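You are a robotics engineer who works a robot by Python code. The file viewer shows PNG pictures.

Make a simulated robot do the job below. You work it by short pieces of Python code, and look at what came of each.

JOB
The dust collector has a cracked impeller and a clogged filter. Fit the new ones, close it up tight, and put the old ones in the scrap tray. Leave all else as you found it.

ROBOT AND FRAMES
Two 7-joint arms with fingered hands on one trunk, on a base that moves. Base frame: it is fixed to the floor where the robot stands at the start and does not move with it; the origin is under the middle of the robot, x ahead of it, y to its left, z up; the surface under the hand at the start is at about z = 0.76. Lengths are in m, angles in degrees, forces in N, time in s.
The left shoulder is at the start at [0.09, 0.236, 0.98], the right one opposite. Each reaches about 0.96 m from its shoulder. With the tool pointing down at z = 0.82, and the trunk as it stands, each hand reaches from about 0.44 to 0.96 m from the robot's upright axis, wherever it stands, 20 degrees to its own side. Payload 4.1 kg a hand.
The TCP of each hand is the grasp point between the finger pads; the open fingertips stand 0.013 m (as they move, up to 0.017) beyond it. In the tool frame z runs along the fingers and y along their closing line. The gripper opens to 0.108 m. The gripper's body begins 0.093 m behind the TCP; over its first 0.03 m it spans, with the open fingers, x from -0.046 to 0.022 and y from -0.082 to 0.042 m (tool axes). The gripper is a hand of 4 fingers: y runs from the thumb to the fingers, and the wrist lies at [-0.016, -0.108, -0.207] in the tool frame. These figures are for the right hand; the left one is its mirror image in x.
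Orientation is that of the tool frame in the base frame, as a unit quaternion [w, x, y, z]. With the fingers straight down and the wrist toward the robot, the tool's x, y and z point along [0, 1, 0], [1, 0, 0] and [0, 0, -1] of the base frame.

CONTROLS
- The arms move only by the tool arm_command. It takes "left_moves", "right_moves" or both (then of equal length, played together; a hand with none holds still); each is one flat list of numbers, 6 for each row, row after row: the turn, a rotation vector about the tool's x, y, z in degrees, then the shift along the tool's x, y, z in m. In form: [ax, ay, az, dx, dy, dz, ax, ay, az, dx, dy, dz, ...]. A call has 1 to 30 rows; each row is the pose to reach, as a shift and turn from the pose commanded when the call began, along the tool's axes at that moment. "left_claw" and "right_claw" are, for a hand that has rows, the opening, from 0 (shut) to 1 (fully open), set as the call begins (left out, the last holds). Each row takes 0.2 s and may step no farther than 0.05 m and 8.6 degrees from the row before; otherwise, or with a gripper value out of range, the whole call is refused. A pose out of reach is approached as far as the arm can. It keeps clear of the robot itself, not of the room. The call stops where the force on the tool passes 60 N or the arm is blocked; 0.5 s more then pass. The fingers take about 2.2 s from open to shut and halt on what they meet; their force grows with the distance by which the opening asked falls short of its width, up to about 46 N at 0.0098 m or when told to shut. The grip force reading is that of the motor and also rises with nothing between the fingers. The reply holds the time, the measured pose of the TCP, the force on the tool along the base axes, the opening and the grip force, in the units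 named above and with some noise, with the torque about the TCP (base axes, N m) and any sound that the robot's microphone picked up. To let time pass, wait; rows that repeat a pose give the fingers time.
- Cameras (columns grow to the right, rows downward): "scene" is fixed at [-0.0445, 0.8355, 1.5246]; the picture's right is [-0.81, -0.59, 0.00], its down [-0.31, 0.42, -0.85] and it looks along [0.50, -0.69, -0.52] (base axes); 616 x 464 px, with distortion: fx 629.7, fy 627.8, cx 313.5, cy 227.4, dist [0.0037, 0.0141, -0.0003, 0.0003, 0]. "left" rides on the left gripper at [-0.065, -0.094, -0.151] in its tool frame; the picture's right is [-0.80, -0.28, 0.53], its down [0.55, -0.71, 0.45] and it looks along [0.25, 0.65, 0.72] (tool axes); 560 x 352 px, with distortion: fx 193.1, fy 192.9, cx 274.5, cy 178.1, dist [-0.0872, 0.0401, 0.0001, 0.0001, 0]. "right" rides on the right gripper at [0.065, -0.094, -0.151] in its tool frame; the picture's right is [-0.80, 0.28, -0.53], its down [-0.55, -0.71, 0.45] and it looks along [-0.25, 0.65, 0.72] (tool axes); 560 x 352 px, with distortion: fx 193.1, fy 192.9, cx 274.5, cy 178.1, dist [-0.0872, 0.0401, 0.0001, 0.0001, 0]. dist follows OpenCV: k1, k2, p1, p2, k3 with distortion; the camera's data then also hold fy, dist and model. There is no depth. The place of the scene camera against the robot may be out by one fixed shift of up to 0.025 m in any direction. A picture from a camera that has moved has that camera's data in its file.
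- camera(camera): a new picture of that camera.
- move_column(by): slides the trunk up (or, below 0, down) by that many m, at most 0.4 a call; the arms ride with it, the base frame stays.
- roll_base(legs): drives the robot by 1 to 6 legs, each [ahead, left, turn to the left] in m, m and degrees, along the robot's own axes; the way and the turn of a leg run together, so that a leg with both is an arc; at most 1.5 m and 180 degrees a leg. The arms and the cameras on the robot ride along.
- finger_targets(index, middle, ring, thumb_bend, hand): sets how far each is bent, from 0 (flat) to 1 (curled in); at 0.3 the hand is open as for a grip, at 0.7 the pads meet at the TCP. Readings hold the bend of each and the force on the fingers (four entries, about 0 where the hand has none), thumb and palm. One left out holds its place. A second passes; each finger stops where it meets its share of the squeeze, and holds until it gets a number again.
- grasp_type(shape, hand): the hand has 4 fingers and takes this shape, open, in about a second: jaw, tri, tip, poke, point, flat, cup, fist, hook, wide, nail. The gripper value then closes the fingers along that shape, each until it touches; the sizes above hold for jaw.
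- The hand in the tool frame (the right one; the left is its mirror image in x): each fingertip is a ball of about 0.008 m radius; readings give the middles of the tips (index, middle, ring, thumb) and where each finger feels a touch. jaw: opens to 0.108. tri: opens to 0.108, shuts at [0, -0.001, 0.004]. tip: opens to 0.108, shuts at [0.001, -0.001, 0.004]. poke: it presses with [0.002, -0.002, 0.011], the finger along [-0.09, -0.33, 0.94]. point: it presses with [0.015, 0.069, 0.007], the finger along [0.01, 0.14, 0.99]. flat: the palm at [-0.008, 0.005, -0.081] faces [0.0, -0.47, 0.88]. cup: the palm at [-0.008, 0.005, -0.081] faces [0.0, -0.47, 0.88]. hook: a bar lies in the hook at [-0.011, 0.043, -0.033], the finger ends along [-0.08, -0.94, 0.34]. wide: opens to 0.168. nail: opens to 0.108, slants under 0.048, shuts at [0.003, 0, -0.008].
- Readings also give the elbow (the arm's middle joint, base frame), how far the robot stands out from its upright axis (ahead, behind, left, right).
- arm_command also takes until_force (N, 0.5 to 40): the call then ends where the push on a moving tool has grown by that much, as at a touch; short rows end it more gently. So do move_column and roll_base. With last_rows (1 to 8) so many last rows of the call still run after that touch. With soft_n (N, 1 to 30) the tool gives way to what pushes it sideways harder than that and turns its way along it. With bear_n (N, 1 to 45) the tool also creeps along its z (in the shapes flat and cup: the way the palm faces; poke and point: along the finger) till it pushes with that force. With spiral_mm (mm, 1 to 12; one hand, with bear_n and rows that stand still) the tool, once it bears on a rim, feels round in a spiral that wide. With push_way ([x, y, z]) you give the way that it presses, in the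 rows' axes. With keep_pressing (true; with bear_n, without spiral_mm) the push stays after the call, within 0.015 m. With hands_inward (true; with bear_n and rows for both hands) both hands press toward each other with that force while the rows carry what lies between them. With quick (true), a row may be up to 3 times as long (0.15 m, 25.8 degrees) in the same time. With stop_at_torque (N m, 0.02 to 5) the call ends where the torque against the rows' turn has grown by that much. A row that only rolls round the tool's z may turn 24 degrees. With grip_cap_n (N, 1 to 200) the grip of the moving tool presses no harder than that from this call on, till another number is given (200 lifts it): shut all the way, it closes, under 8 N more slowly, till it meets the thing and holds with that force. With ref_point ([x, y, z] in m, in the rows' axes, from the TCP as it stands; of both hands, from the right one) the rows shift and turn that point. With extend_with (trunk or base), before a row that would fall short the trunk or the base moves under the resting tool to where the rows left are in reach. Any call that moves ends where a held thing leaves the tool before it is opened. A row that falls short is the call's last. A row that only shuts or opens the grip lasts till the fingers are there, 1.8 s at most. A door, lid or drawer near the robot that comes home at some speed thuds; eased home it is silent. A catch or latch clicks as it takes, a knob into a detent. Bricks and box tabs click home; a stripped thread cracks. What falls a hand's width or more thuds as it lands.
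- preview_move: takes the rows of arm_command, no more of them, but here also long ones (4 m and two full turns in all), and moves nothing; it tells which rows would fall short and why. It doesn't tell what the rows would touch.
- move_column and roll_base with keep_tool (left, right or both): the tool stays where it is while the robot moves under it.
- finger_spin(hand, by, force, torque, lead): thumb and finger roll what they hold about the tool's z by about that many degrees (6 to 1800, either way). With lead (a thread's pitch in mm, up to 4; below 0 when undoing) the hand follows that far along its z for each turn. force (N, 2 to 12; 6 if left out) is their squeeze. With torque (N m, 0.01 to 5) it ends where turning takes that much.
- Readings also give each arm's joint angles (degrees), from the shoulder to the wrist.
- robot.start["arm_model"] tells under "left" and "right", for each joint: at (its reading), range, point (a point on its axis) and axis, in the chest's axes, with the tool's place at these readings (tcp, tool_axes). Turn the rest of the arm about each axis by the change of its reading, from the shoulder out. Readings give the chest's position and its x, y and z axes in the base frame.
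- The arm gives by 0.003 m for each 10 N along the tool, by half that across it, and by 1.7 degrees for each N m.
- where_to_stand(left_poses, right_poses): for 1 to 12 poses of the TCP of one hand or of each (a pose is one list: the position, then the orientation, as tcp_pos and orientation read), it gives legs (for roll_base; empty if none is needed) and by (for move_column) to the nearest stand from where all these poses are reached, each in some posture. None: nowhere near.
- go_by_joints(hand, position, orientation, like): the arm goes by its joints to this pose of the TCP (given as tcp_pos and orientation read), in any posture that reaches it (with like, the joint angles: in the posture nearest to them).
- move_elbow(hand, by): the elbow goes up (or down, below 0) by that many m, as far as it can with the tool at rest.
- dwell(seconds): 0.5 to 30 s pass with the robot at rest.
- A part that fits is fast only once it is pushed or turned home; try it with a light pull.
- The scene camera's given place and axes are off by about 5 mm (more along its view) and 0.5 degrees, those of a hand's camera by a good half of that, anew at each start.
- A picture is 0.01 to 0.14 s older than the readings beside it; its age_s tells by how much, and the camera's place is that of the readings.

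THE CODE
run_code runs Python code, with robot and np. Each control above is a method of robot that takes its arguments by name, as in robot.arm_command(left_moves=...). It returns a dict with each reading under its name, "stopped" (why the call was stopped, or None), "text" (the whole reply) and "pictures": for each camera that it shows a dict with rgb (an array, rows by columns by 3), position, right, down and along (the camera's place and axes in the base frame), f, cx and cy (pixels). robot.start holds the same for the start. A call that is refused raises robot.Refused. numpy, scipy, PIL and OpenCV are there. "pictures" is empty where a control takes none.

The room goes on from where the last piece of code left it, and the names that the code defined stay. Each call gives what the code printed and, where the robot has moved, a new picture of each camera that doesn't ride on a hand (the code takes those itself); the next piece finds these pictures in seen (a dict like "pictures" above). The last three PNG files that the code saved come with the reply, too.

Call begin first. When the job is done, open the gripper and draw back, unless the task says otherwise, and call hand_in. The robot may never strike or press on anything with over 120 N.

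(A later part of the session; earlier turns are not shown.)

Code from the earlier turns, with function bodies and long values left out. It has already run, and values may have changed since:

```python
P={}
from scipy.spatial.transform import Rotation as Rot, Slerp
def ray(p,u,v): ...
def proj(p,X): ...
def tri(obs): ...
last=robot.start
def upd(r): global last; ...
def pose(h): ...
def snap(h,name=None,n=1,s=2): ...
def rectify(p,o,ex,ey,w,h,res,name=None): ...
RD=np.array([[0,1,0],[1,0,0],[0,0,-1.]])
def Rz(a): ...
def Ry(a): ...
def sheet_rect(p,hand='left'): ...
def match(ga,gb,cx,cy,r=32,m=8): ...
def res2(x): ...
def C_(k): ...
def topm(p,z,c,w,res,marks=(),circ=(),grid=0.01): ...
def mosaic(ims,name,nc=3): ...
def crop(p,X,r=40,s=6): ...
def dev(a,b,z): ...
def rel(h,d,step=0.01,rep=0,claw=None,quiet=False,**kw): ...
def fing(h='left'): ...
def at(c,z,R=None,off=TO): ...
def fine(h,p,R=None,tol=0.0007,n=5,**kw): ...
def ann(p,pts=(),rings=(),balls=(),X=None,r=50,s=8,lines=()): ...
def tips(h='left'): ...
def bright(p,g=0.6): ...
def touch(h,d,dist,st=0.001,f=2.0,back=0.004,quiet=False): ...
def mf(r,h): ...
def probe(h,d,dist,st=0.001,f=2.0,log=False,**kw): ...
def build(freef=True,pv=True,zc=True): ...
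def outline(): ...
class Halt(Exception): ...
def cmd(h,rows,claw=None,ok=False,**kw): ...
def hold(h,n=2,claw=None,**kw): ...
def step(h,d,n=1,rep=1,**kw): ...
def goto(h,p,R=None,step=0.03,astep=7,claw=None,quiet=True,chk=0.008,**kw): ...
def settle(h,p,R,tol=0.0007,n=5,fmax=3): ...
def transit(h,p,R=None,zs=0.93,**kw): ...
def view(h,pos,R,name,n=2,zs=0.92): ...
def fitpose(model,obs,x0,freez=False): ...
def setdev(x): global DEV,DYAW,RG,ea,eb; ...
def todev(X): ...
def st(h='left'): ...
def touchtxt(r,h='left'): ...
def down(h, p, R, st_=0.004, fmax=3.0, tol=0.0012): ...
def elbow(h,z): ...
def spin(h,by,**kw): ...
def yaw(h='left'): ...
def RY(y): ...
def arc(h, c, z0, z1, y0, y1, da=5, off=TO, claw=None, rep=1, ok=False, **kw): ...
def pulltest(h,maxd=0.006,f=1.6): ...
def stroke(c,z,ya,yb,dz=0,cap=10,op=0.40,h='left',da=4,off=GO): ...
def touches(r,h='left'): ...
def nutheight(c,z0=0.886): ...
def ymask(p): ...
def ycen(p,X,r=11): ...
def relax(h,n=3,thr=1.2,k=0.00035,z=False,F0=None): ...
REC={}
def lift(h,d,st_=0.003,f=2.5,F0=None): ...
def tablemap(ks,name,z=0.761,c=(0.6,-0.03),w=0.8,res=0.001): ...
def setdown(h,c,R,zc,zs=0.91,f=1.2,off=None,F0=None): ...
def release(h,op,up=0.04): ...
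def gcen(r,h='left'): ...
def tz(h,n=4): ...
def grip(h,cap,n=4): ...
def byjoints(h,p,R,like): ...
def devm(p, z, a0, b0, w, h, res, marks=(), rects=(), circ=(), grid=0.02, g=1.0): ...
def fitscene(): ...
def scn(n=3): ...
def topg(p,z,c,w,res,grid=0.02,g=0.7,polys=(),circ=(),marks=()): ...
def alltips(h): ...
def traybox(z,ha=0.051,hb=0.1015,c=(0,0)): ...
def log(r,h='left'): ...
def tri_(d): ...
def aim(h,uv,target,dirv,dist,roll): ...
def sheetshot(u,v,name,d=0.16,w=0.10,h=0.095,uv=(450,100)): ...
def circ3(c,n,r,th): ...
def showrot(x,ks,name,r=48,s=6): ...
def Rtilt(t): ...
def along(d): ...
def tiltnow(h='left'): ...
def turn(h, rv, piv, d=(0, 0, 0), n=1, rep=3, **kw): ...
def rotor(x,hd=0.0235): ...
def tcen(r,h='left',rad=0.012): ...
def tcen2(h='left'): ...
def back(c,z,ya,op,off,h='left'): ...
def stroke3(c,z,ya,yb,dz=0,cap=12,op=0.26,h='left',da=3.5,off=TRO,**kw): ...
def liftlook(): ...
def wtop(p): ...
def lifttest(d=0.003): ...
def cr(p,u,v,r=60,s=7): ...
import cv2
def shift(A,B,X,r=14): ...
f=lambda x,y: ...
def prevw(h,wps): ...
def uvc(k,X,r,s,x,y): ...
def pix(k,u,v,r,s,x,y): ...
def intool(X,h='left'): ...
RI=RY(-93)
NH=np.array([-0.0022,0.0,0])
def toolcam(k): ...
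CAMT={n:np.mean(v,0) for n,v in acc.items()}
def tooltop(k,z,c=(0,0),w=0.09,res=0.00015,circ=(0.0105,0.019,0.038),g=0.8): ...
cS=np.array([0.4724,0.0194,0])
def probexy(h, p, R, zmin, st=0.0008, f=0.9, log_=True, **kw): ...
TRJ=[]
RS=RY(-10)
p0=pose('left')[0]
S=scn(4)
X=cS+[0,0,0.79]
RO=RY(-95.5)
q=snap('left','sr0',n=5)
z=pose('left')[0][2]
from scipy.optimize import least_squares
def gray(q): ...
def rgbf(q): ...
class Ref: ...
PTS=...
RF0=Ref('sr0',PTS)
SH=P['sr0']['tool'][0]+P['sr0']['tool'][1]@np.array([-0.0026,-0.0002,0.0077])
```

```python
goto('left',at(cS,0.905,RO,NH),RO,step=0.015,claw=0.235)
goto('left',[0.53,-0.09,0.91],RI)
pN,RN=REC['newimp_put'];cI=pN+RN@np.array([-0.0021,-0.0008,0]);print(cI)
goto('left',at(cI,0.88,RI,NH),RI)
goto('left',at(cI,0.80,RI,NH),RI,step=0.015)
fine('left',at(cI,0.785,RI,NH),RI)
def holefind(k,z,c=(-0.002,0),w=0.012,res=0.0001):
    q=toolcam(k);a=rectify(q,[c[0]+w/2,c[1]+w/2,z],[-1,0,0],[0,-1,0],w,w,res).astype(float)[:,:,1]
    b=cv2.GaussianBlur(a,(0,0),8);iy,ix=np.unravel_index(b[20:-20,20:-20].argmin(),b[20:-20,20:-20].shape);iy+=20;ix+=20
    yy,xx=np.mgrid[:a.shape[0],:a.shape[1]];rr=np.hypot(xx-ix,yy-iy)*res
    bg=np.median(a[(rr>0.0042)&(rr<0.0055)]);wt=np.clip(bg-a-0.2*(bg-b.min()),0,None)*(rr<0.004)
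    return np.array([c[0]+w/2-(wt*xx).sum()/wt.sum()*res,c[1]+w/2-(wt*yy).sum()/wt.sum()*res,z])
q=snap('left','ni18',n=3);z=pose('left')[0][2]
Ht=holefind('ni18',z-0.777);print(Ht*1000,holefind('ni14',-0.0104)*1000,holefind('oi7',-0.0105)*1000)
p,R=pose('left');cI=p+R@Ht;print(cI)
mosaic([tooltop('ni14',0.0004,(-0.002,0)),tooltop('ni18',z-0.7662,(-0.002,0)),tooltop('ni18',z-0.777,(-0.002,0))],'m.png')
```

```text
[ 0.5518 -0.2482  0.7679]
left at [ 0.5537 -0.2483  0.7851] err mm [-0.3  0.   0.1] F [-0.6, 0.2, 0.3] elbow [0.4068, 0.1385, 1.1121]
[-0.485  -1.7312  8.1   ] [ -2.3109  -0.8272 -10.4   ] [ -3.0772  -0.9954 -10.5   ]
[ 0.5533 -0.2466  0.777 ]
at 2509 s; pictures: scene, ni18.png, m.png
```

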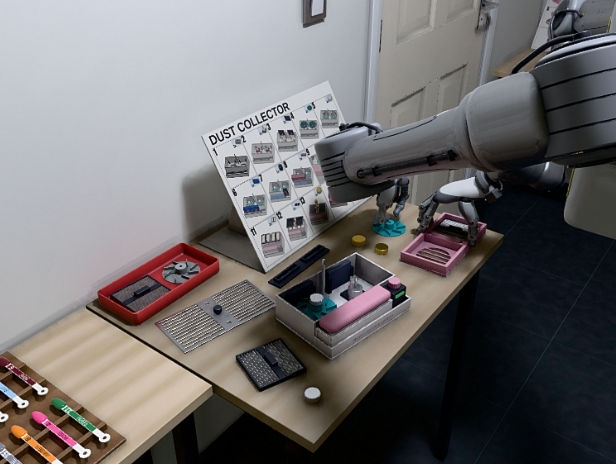

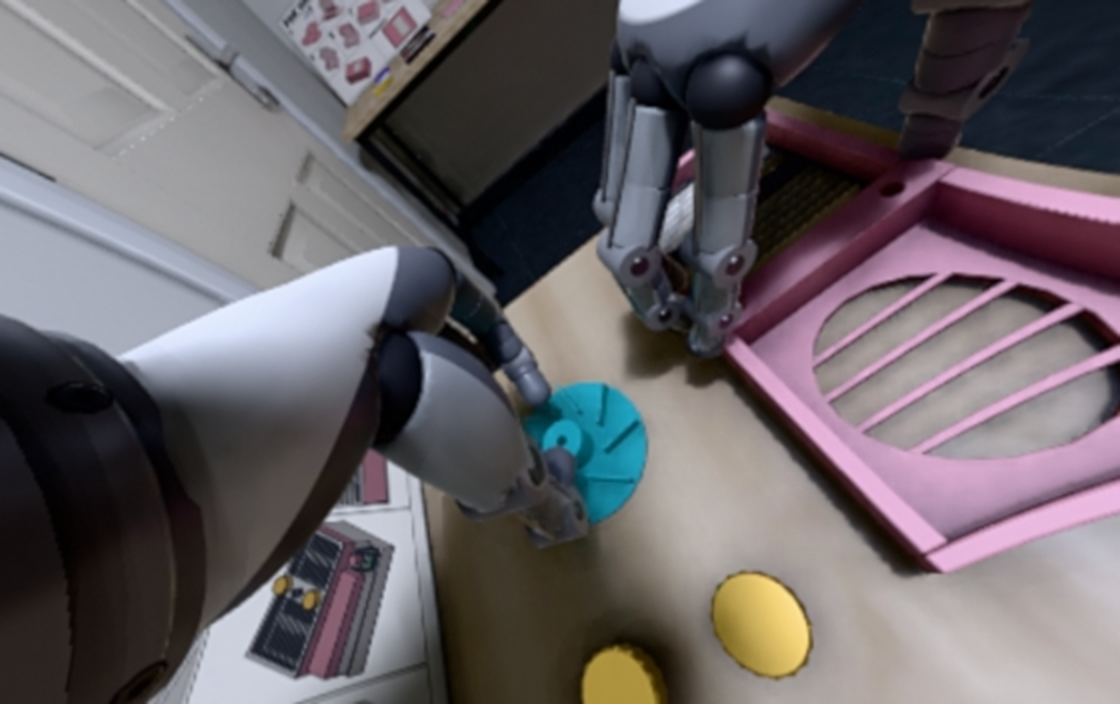

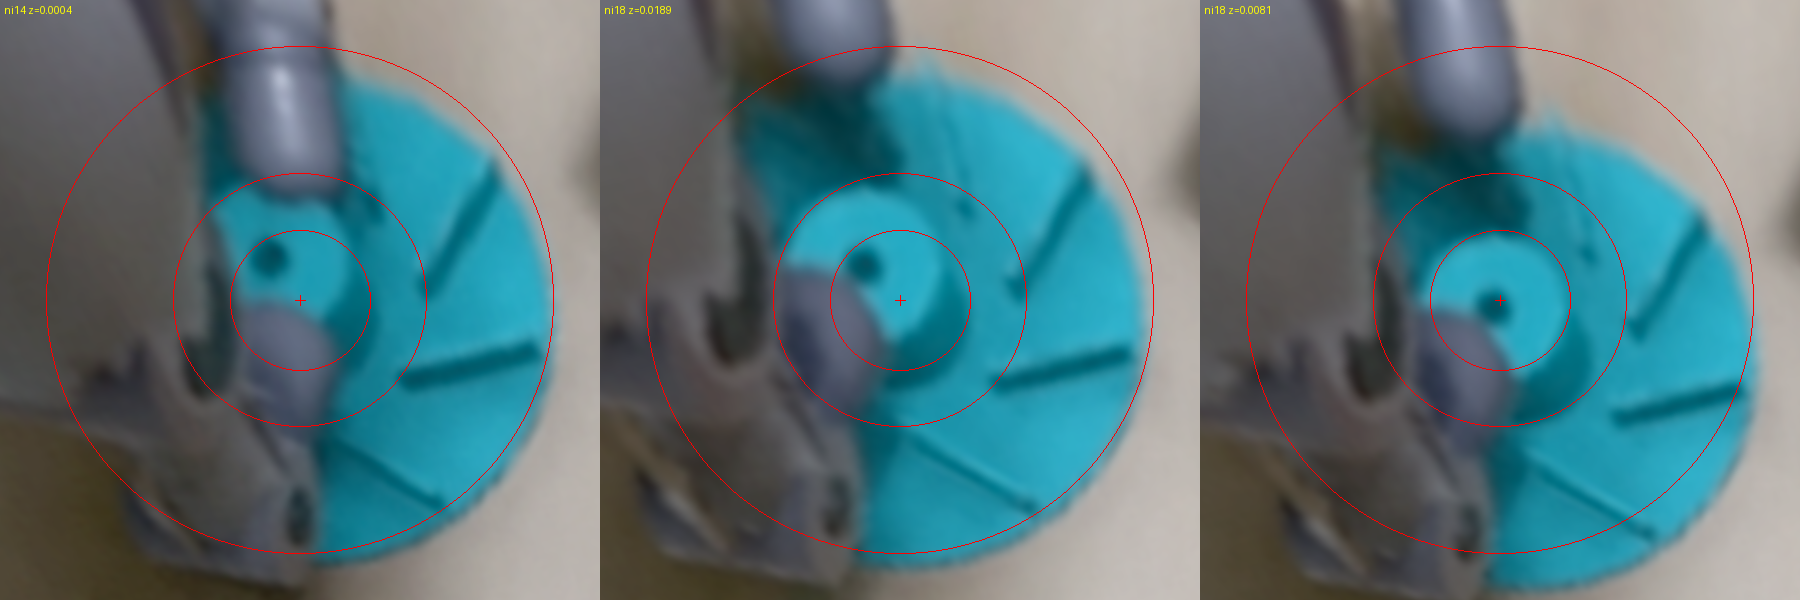

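```python
cI=np.array([0.5527,-0.2472,0]);NH2=np.array([-0.0018,-0.0005,0]);RI=RY(-94)
down('left',at(cI,0.7725,RI,NH2),RI,st_=0.003,fmax=1.2)
probexy('left',at(cI,0.77,RI,NH2),RI,0.7665)
touchtxt(last)
q=snap('left','ni19',n=2);z=pose('left')[0][2]
print(holefind('ni19',z-0.777)*1000)
mosaic([tooltop('ni14',-0.0104,(-0.002,0)),tooltop('ni19',z-0.777,(-0.002,0))],'m.png')
```

```text
[0.5548, -0.2493, 0.7724] [0.1 0.1 0.1] [0.0, 0.1, 0.1, 0.1, 0.0, 0.1]
   [0.5552, -0.2483, 0.7701] [ 0.2 -0.   0. ] [0.0, 0.1, 0.0, 0.0, 0.0, 0.0]
   [0.5556, -0.2478, 0.7695] [-0.1  0.4  0. ] [0.2, 0.0, 0.0, 0.0, 0.1, 0.0]
   [0.5551, -0.2471, 0.7691] [-0.1  0.2 -0.1] [0.0, 0.0, 0.0, 0.0, 0.2, 0.0]
   [0.5554, -0.2476, 0.769] [0.1 0.2 2.4] [0.1, 0.1, 0.1, 0.1, 3.0, 0.1]
left_touch: [-, -, -, [-0.0045, -0.0187, 0.0006]]
[-1.0597 -0.4445 -8.    ]
at 2525 s; pictures: scene, ni19.png, m.png
```

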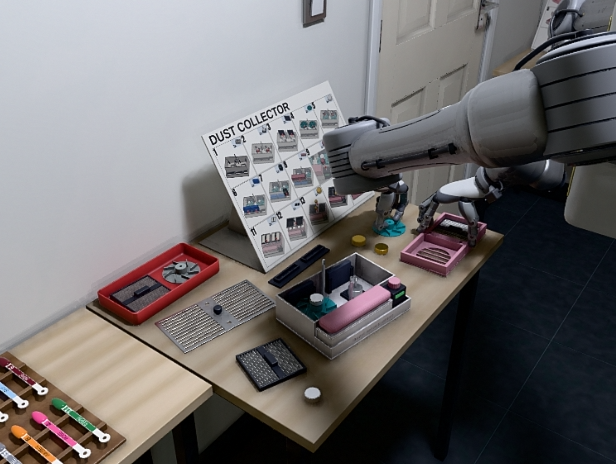

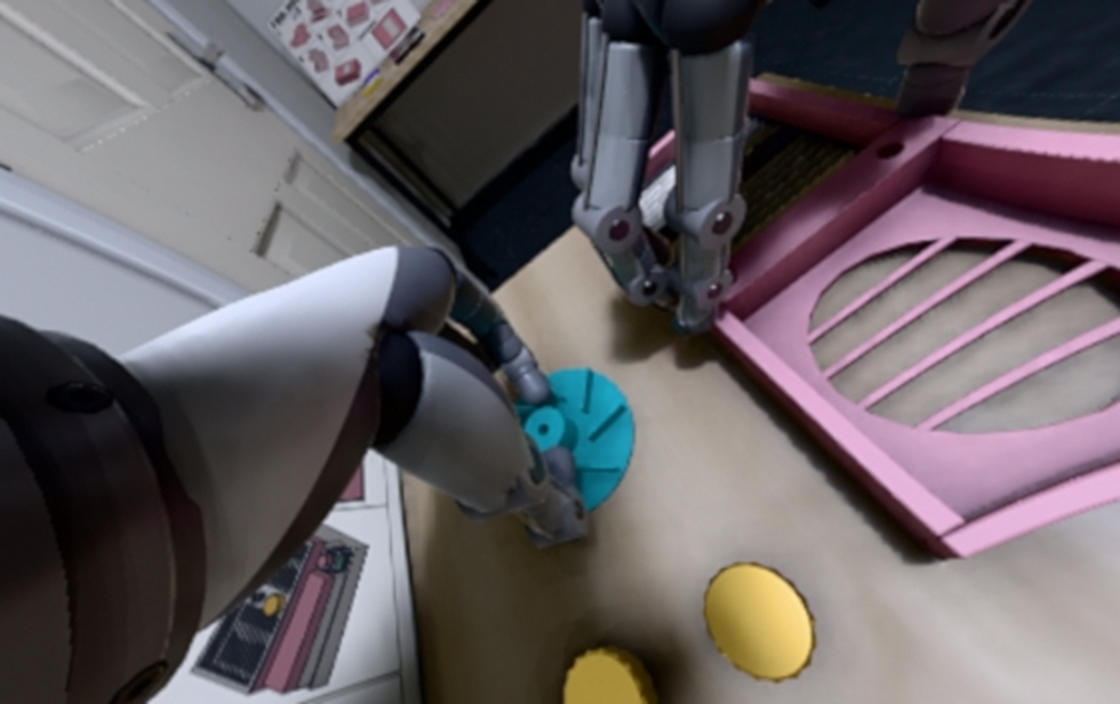

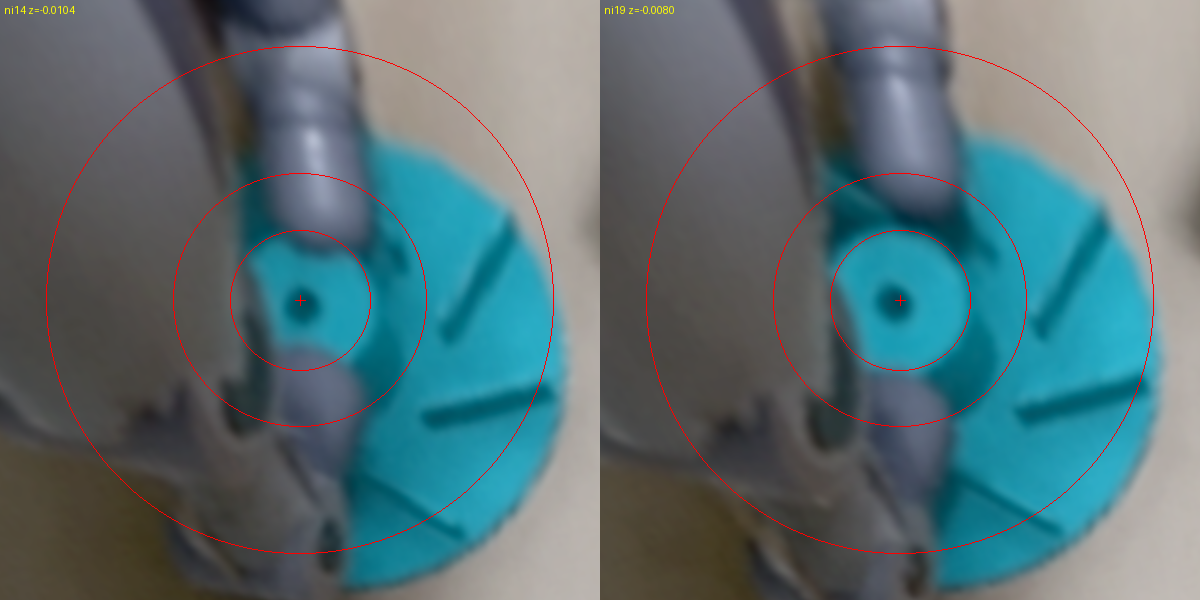

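```python
r=step('left',[0,0,0.0012],1,2)
RI=RY(-96)
r=goto('left',pose('left')[0]+[0.0012,-0.0005,0],RI);log(r)
pt=pose('left')[0].copy();pt[:2]=[0.5562,-0.2480]
probexy('left',pt,RI,0.7662)
touchtxt(last)
q=snap('left','ni20',n=2);z=pose('left')[0][2]
print(holefind('ni20',-0.0104)*1000)
mosaic([tooltop('ni14',-0.0104,(-0.002,0)),tooltop('ni19',-0.0104,(-0.002,0)),tooltop('ni20',-0.0104,(-0.002,0))],'m.png')
```

```text
yaw -96.0 tcp [ 0.5557 -0.2481  0.7681] mid [ 0.5548 -0.2482  0.7756] mid_t [-0.9  0.3 -7.6] w 0.0247 ff [0.1, 0.0, 0.0] 0.3 F [0.6 0.2 0.6] T [0.04, -0.01, 0.02]
   [0.5565, -0.2491, 0.7674] [0.4 0.3 2. ] [0.0, 0.0, 0.0, 0.0, 2.2, 0.0]
left_touch: [-, -, -, [-0.0046, -0.0212, -0.0001]]
[ -1.9601  -3.7911 -10.4   ]
at 2530 s; pictures: scene, ni20.png, m.png
```

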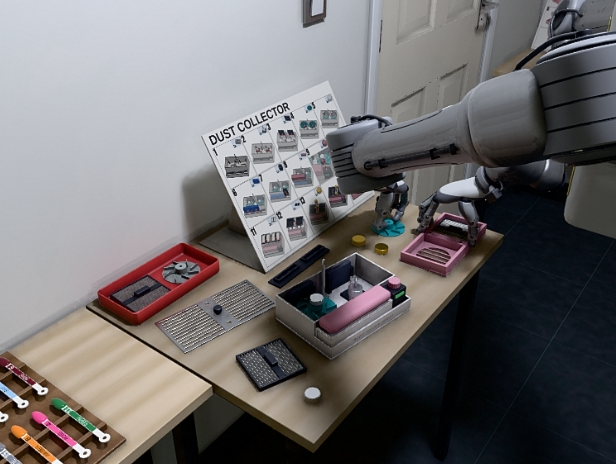

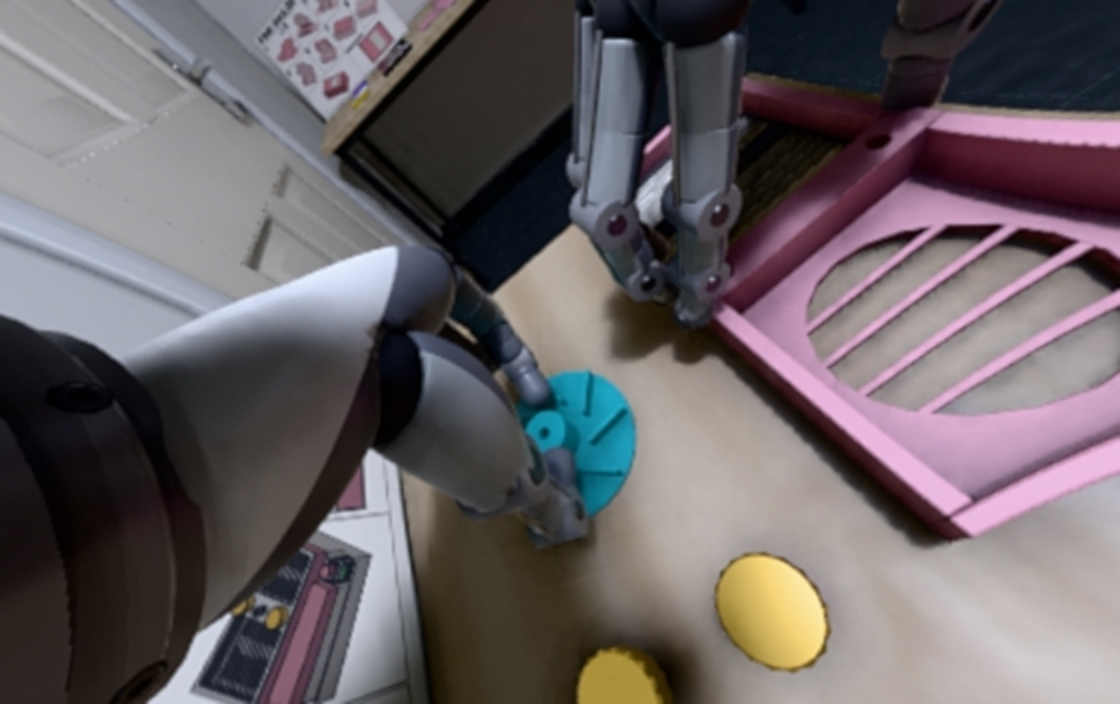

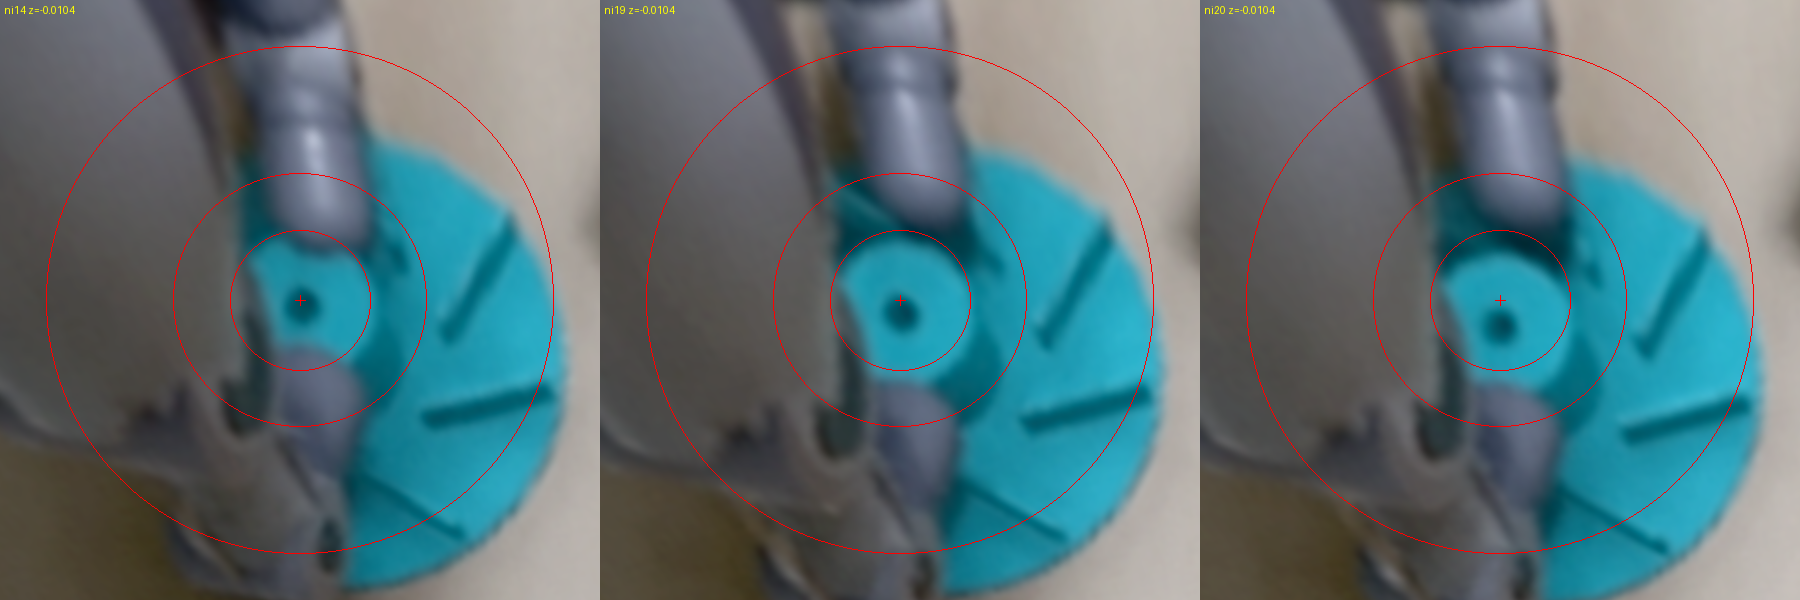

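```python
r=hold('left',9,0.0,grip_cap_n=6,ok=True);log(r);touchtxt(r);print(last['left_fingertips'])
q=snap('left','ni21',n=3);zg=pose('left')[0][2];Rg_=pose('left')[1]
for i in range(3):
    r=step('left',[0,0,0.003],2,2,ok=True);log(r)
    if r['left_grip_width']<0.012: raise Halt('slip')
touchtxt(r)
q=snap('left','ni22',n=3)
print(holefind('ni21',-0.0104)*1000,holefind('ni22',-0.0104)*1000,zg,Rg_[2])
mosaic([tooltop('ni14',-0.0104,(-0.002,0)),tooltop('ni21',-0.0104,(-0.002,0)),tooltop('ni22',-0.0104,(-0.002,0))],'m.png')
```

```text
yaw -96.0 tcp [ 0.5561 -0.2488  0.767 ] mid [ 0.555  -0.2477  0.7751] mid_t [-1.2 -0.9 -8.2] w 0.0156 ff [5.0, 0.0, 0.0] 5.2 F [0.1 0.1 0.9] T [0.03, -0.01, -0.02]
left_touch: [[-0.0018, 0.0084, -0.0072], -, -, [-0.0006, -0.0099, -0.0078]]
[[-0.0015, 0.0143, -0.0069], [0.0089, -0.003, -0.0622], [0.0269, -0.005, -0.0698], [-0.0009, -0.0161, -0.0094]]
yaw -96.0 tcp [ 0.5571 -0.2481  0.7709] mid [ 0.556  -0.2466  0.7787] mid_t [-1.2 -1.4 -7.8] w 0.0143 ff [5.0, 0.0, 0.1] 4.9 F [0.2 0.2 0.1] T [0.03, -0.02, 0.02]
yaw -96.0 tcp [ 0.5555 -0.2489  0.7744] mid [ 0.5544 -0.2474  0.7822] mid_t [-1.2 -1.4 -7.8] w 0.0144 ff [5.2, 0.0, 0.0] 4.9 F [ 0.1  0.3 -0.1] T [0.01, 0.0, 0.0]
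yaw -96.0 tcp [ 0.5549 -0.2483  0.7766] mid [ 0.5534 -0.2475  0.7848] mid_t [-1.6 -0.6 -8.2] w 0.0144 ff [5.3, 0.1, 0.0] 5.3 F [ 0.   0.  -0.2] T [0.01, 0.01, -0.02]
left_touch: [[-0.0018, 0.0089, -0.0068], -, -, [-0.0018, -0.01, -0.0072]]
[ -2.2941  -1.2161 -10.4   ] [ -2.4752  -1.6459 -10.4   ] 0.767 [ 0.0022  0.0039 -1.    ]
at 2537 s; pictures: scene, ni21.png, ni22.png, m.png
```

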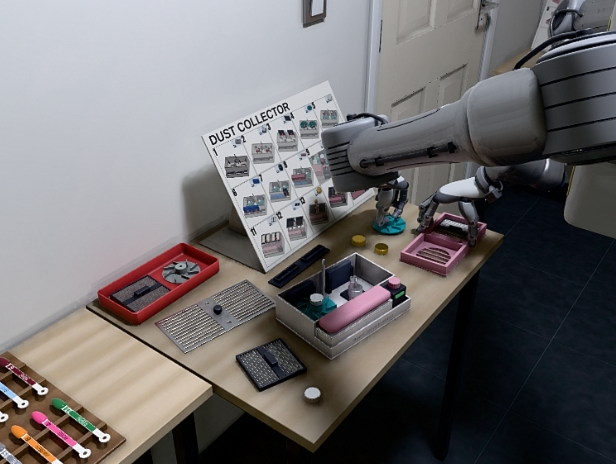

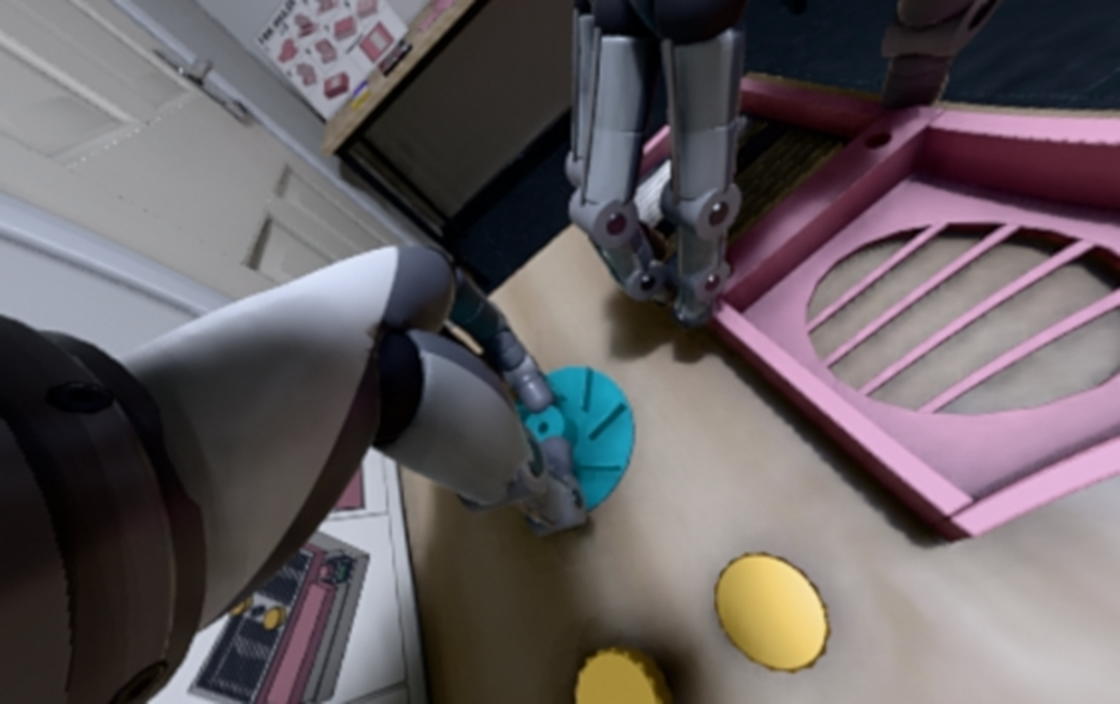

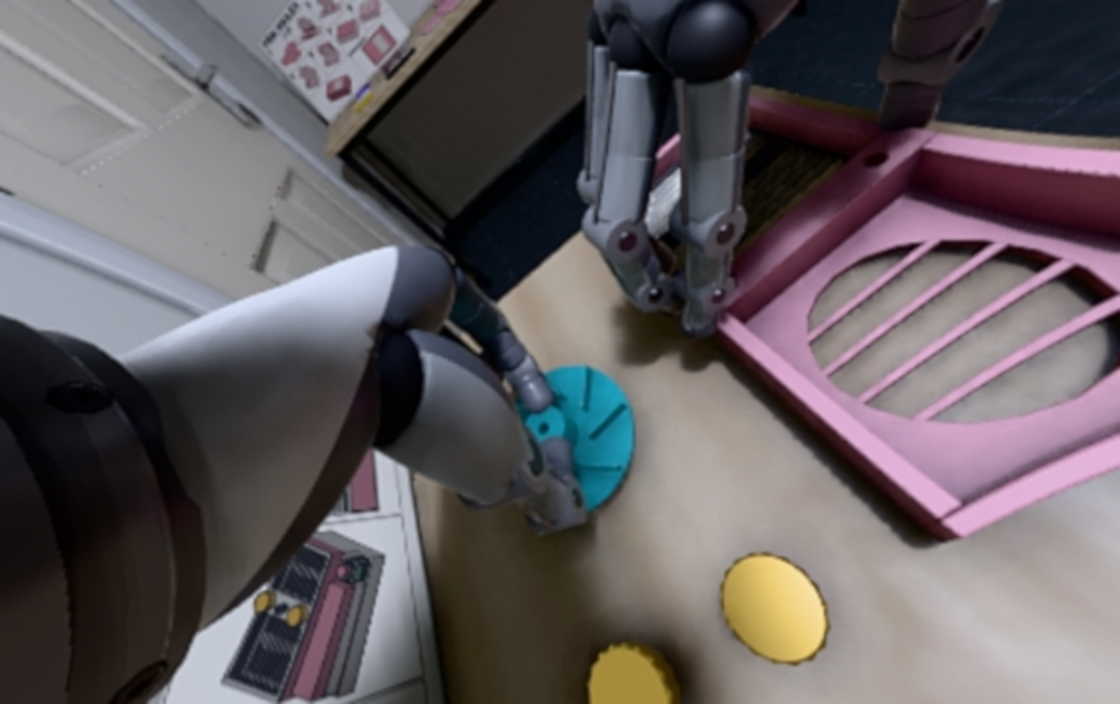

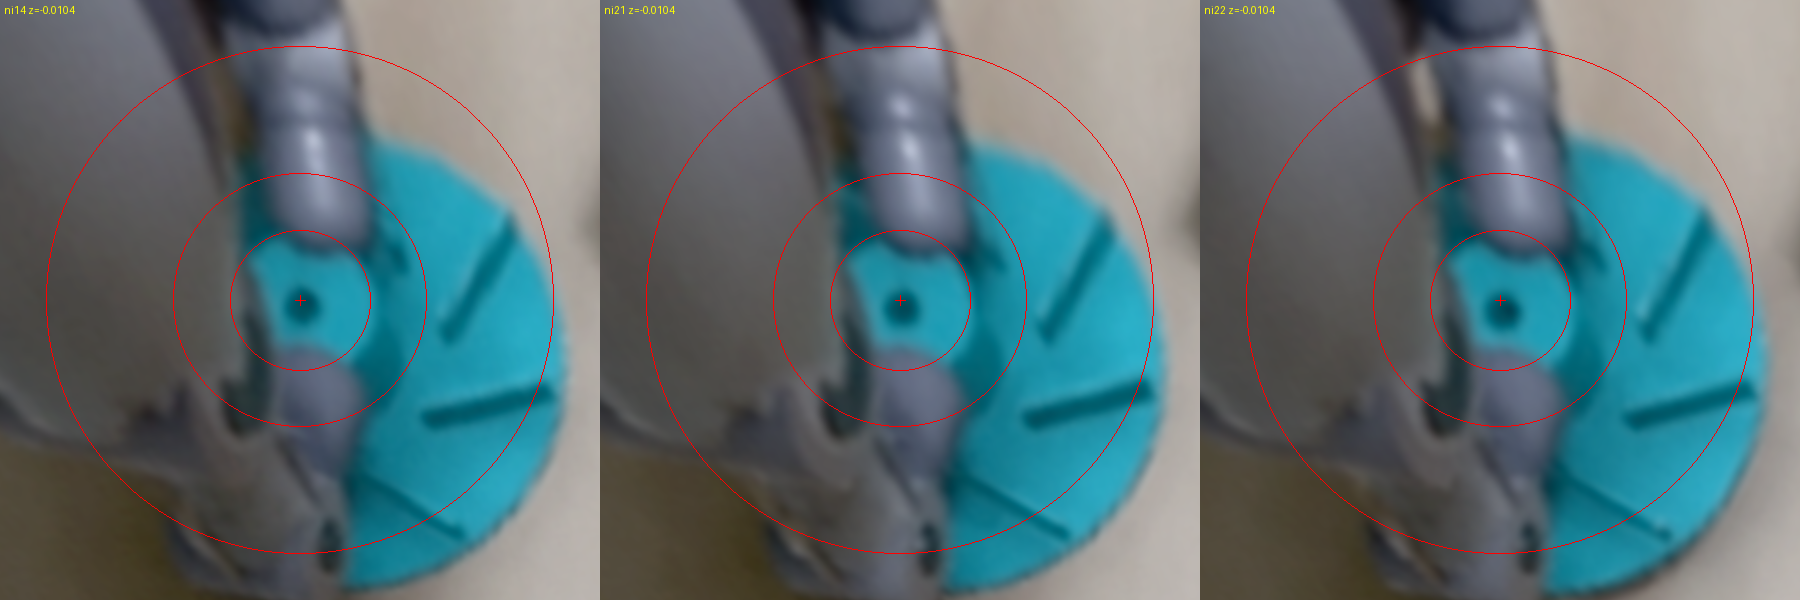

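```python
goto('left',[0.555,-0.245,0.90],RI,step=0.012)
goto('left',[0.52,-0.09,0.905],RO,step=0.018)
HB=np.array([-0.0024,-0.0012,0])
goto('left',at(SH,0.90,RO,HB),RO,step=0.018)
elbow('left',1.18)
goto('left',at(SH,0.84,RO,HB),RO,step=0.01);log(last)
down('left',at(SH,0.828,RO,HB),RO,st_=0.004,fmax=1.2)
fine('left',at(SH,0.8235,RO,HB),RO)
q=snap('left','ins0',n=4);q['tool']=pose('left');q['h']='left'
pp,RR=RF0.fit(q,*pose('left'),verbose=True)
print('shaft in tool',RR.T@(SH-pp)*1000,'hole',holefind('ins0',-0.0104)*1000)
# pose of the impeller in the hand against the picture where it lay level
P['ni21']['tool']=(np.zeros(3),RD.copy());P['ni21']['h']='left'
def tp(k,x,y,zr,c=(-0.002,0)):
    X=np.array([c[0]+(300-x)*0.00015,c[1]+(300-y)*0.00015,zr]);u,v=proj(toolcam(k),X)[0];return u*2+0.5,v*2+0.5
IP=[tp('ni21',302,308,-0.0104)+(0.0104,0.0045)]+[tp('ni21',x,y,-0.0104)+(-0.0005,0.005) for x,y in [(445,333),(432,420),(495,255),(520,398),(455,525),(395,495)]]
RFI=Ref('ni21',IP)
def inhand(q,verbose=True):
    # loose priors: the impeller's pose in the tool frame
    s=RFI;cr_=s.cam(P['ni21'],np.zeros(3),RD);cq=s.cam(q,np.zeros(3),RD);obs=[];res=0.0002;sr=0.003
    for X,r in s.pts:
        a=np.sqrt(rectify(cr_,X+[r,r,0],[0,-1,0],[-1,0,0],2*r,2*r,res).astype(np.float32))[:,:,1]
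        r2=r+sr;b=np.sqrt(rectify(cq,X+[r2,r2,0],[0,-1,0],[-1,0,0],2*r2,2*r2,res).astype(np.float32))[:,:,1]
        m=cv2.matchTemplate(b,a,cv2.TM_CCOEFF_NORMED);_,mx,_,(lx,ly)=cv2.minMaxLoc(m)
        if mx<0.75 or not(0<lx<m.shape[1]-1 and 0<ly<m.shape[0]-1): continue
        obs.append((RD.T@X,proj(cq,X+[sr-ly*res,sr-lx*res,0])[0],mx))
    tc=dict(q);tc.update(CAMT);piv=np.array([-0.002,-0.001,-0.0075])
    T=lambda x,X:Rot.from_rotvec(x[3:]).apply(X-piv)+piv+x[:3]
    f=lambda x:np.concatenate([(proj(tc,T(x,X))[0]-uv)/0.25 for X,uv,m in obs]+[x[:3]/[0.001,0.001,0.0007],x[3:]/np.radians(4)])
    so=least_squares(f,np.zeros(6),x_scale=1e-3,loss='soft_l1')
    hb=T(so.x,np.array([-0.0023,-0.0012,0.0056]))
    if verbose: print('  inhand n',len(obs),'d',(so.x[:3]*1000).round(1),'rot',np.degrees(so.x[3:]).round(1),'bottom hole',(hb*1000).round(1),'res',(np.linalg.norm(so.fun[:2*len(obs)].reshape(-1,2),axis=1)*0.25).round(2))
    return hb,so.x
inhand(P['ni22']);hb,xx=inhand(q)
mosaic([tooltop('ni21',-0.0104,(-0.002,0)),tooltop('ins0',-0.0104,(-0.002,0)),crop(bright(scn(3),0.7),SH,37,8)],'m.png')
```

```text
elbow [0.3932, 0.4392, 1.189] [60.1, 46.8, -82.1, 121.2, 70.6, -43.1, -10.4]
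yaw -95.7 tcp [0.4758 0.0183 0.8398] mid [0.4744 0.0191 0.848 ] mid_t [-1.6 -0.6 -8.2] w 0.0145 ff [5.2, 0.1, 0.0] 5.0 F [ 0.   0.  -0.2] T [-0.01, 0.02, -0.02]
left at [0.4741 0.0189 0.8229] err mm [-0.4  0.6 -0.6] F [-0.6, 0.1, -0.7] elbow [0.3775, 0.4271, 1.1445]
  n 11 of 11 res px [0.22 0.13 0.13 0.07 0.25 0.24 1.6  0.24 0.17 0.29 0.38] ncc [0.99, 1.0, 0.99, 0.99, 0.98, 0.99, 0.98, 0.98, 0.99, 0.98, 0.98] dp [ 0.4 -0.7 -0.1] dr [0.12 0.02 0.15]
shaft in tool [-2.3612 -1.2642  9.8067] hole [ -2.0275  -1.4733 -10.4   ]
  inhand n 6 d [-0.1 -0.2  0.1] rot [-0.8 -0.4 -0.1] bottom hole [-2.4 -1.2  5.7] res [0.13 0.09 0.06 0.03 0.09 0.1 ]
  inhand n 6 d [-0.1 -0.7 -0.1] rot [ 1.3  2.2 -2.5] bottom hole [-1.9 -2.2  5.5] res [0.46 0.8  0.12 0.55 0.11 0.79]
at 2557 s; pictures: scene, ins0.png, m.png
```

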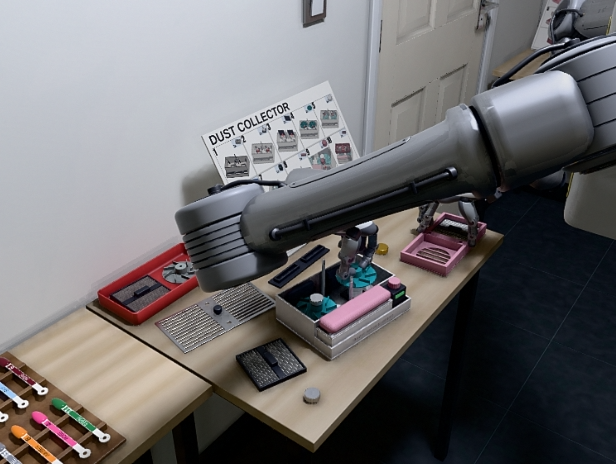

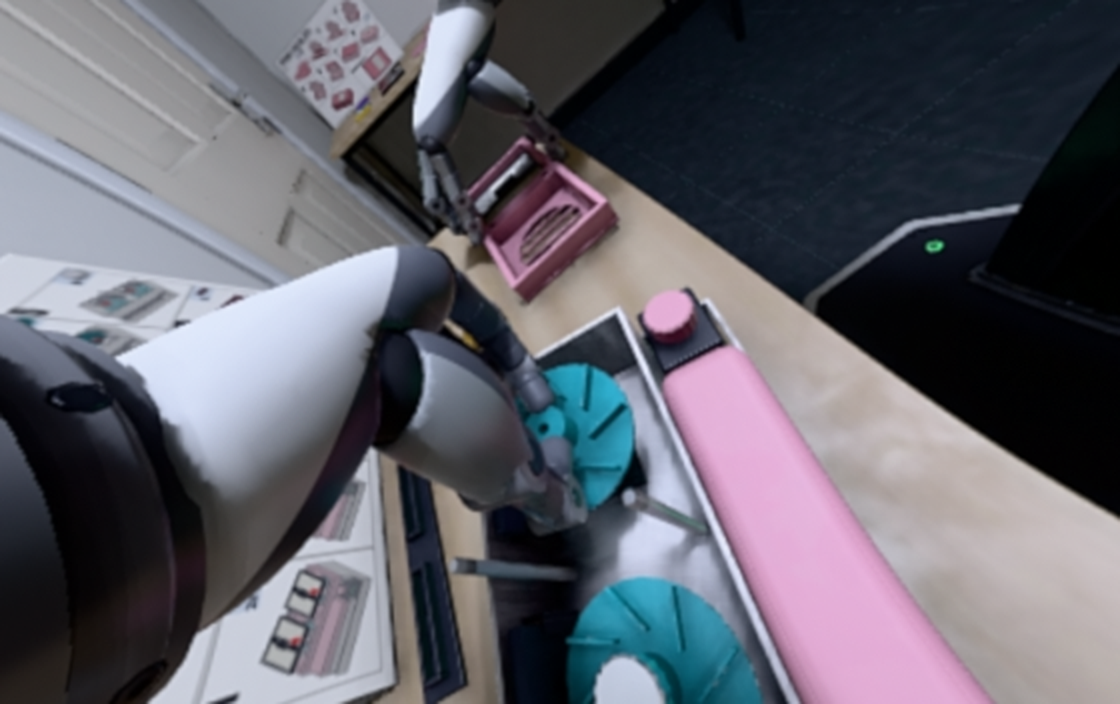

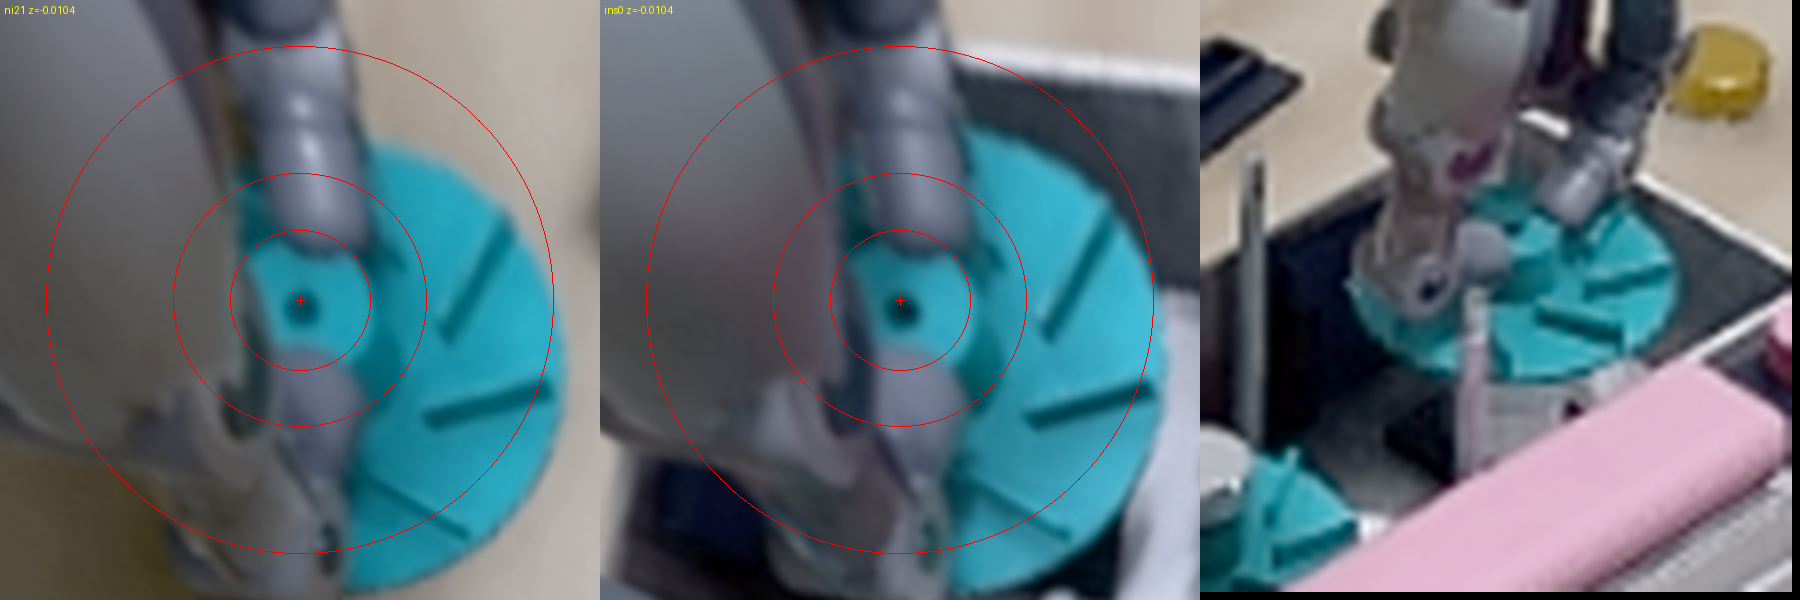

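```python
HBm=np.array([-0.0023,-0.0012])
def measure(ref,target,n=2,verbose=False):
    q=snap('left',n=n);q['tool']=pose('left');q['h']='left'
    pp,RR=ref.fit(q,*pose('left'),it=2,verbose=verbose);return q,RR.T@(target-pp),pp
F0=mf(hold('left',8),'left');print(F0)
q,s,pp=measure(RF0,SH)
for i in range(12):
    e=s[:2]-HBm
    row=[0,0,0,0.5*e[0],0.5*e[1],0.001 if np.linalg.norm(e)<0.0009 or s[2]>0.008 or s[2]<0.004 else 0.0003]
    r=cmd('left',[row]*5,ok=True);F=mf(r,'left')-F0
    q,s,pp=measure(RF0,SH)
    print('tcp',r['left_tcp_pos'],'vis z %.4f'%pp[2],'err',((s[:2]-HBm)*1000).round(1),'shaft z %.1f'%(s[2]*1000),'F',F.round(1),'ff',r['left_finger forces'][0],r['left_finger forces'][4],'w',r['left_grip_width'])
    if F[2]>0.6 or np.linalg.norm(F[:2])>1.2 or r['stopped'] or s[2]<0.002: break
P['ins1']=q
mosaic([tooltop('ins0',-0.0104,(-0.002,0)),tooltop('ins1',-0.0104,(-0.002,0)),crop(bright(scn(3),0.7),SH,37,8)],'m.png')
```

```text
[ 0.21  0.13 -0.2 ]
tcp [0.4739, 0.0185, 0.8223] vis z 0.8223 err [-0.1  0.4] shaft z 9.3 F [ 0.1 -0.4  0.3] ff 5.2 4.9 w 0.0145
tcp [0.4751, 0.0181, 0.8222] vis z 0.8218 err [-0.1 -0.4] shaft z 8.7 F [-0.3  0.  -0.3] ff 5.1 4.9 w 0.0145
tcp [0.4743, 0.0181, 0.8204] vis z 0.8209 err [-0.3  0.2] shaft z 7.9 F [-0.1 -0.4 -0.1] ff 5.1 4.9 w 0.0145
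tcp [0.4743, 0.02, 0.8223] vis z 0.8205 err [0.2 0.1] shaft z 7.5 F [-0.2  0.   0.8] ff 5.4 5.3 w 0.0148
at 2565 s; pictures: scene, m.png
```

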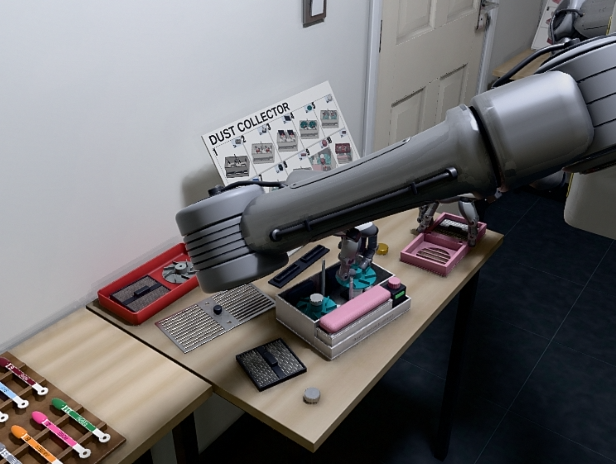

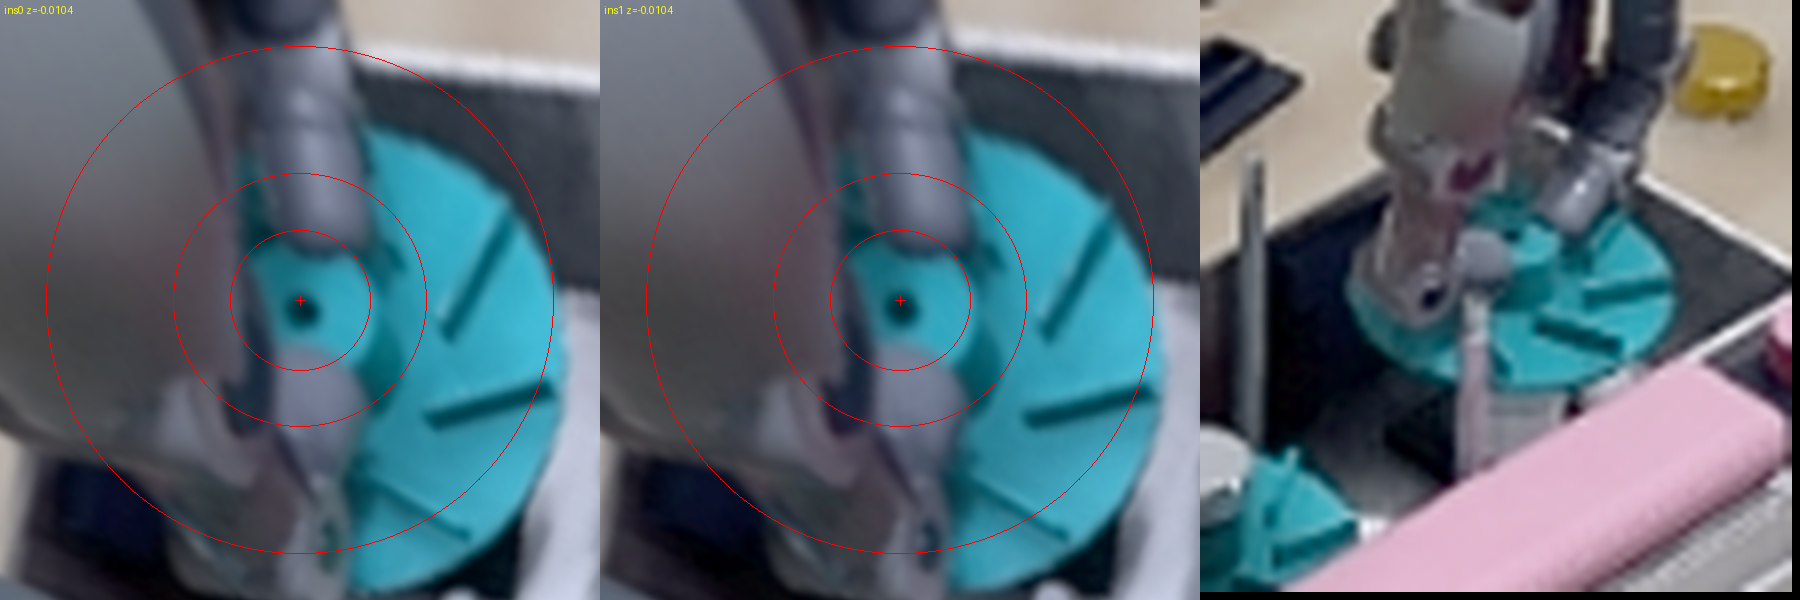

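```python
for i in range(2):
    r=upd(robot.dwell(seconds=3));print(mf(r,'left'),r['left_torque'],r['left_finger forces'],r['left_touch'])
print(r['text'])
```

```text
[0.12 0.11 0.37] [-0.02, 0.01, -0.03] [5.1, 0.1, 0.0, 0.1, 5.0, 0.1] [[-0.0012, 0.0089, -0.007], None, None, [-0.0005, -0.0103, -0.0078]]
[ 0.03  0.21 -0.25] [0.01, -0.02, 0.04] [4.6, 0.0, 0.0, 0.0, 4.6, 0.0] [[-0.0015, 0.0086, -0.0073], None, None, [-0.0015, -0.0101, -0.008]]
time: 2571.1
left_tcp_pos: [0.4742, 0.02, 0.8221]
left_orientation: [0.002, 0.999, -0.046, -0.001]
left_wrist_force: [0.4, 0.1, -0.9]
left_mean force: [0.03, 0.21, -0.25]
left_torque: [0.01, -0.02, 0.04]
left_grip_width: 0.0153
left_gripper_force: 5.9
left_shape: nail
left_bend: [0.72, 1.0, 1.0, 0.3]
left_finger forces: [4.6, 0.0, 0.0, 0.0, 4.6, 0.0]
left_fingertips: [[-0.0022, 0.0149, -0.007], [0.0088, -0.002, -0.0623], [0.0267, -0.0043, -0.0706], [-0.0012, -0.0155, -0.0091]]
left_touch: [[-0.0015, 0.0086, -0.0073], -, -, [-0.0015, -0.0101, -0.008]]
left_joint angles: [54.0, 42.6, -85.1, 112.6, 67.2, -38.5, -16.0]
left_elbow: [0.378, 0.4289, 1.1401]
right_tcp_pos: [0.4152, -0.2512, 0.7915]
right_orientation: [0.005, 0.705, 0.709, 0.005]
right_wrist_force: [-0.9, -1.3, 8.5]
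right_mean force: [-0.83, -0.77, 9.23]
right_torque: [-0.02, -0.56, 0.0]
right_grip_width: 0.0969
right_gripper_force: 15.8
right_shape: wide
right_bend: [0.31, 0.31, 0.36, 0.41]
right_finger forces: [6.4, 8.9, 1.5, 0.0, 15.3, 0.1]
right_fingertips: [[0.0086, 0.0585, 0.0046], [-0.0092, 0.06, 0.0049], [-0.0249, 0.0542, 0.0009], [-0.0062, -0.0531, 0.0021]]
right_touch: [[0.0093, 0.0561, 0.0073], [-0.0092, 0.0555, 0.0079], [-0.029, 0.0568, 0.0088], [-0.0063, -0.0477, 0.0029]]
right_joint angles: [53.6, 62.9, -122.7, 125.8, -15.9, -66.9, 126.6]
right_elbow: [0.3062, -0.5356, 1.2019]
trunk travel left (down, up): [-0.799, 0.141]
robot x, y, heading: [-0.0027, 0.002, -0.0]
stands out: [0.545, 0.289, 0.499, 0.62]
chest position: [0.0035, -0.0009, 1.2918]
chest axes: [[1.0, 0.0, -0.0027], [0.0, 1.0, 0.0004], [0.0027, -0.0004, 1.0]]
at 2571 s; pictures: scene
```

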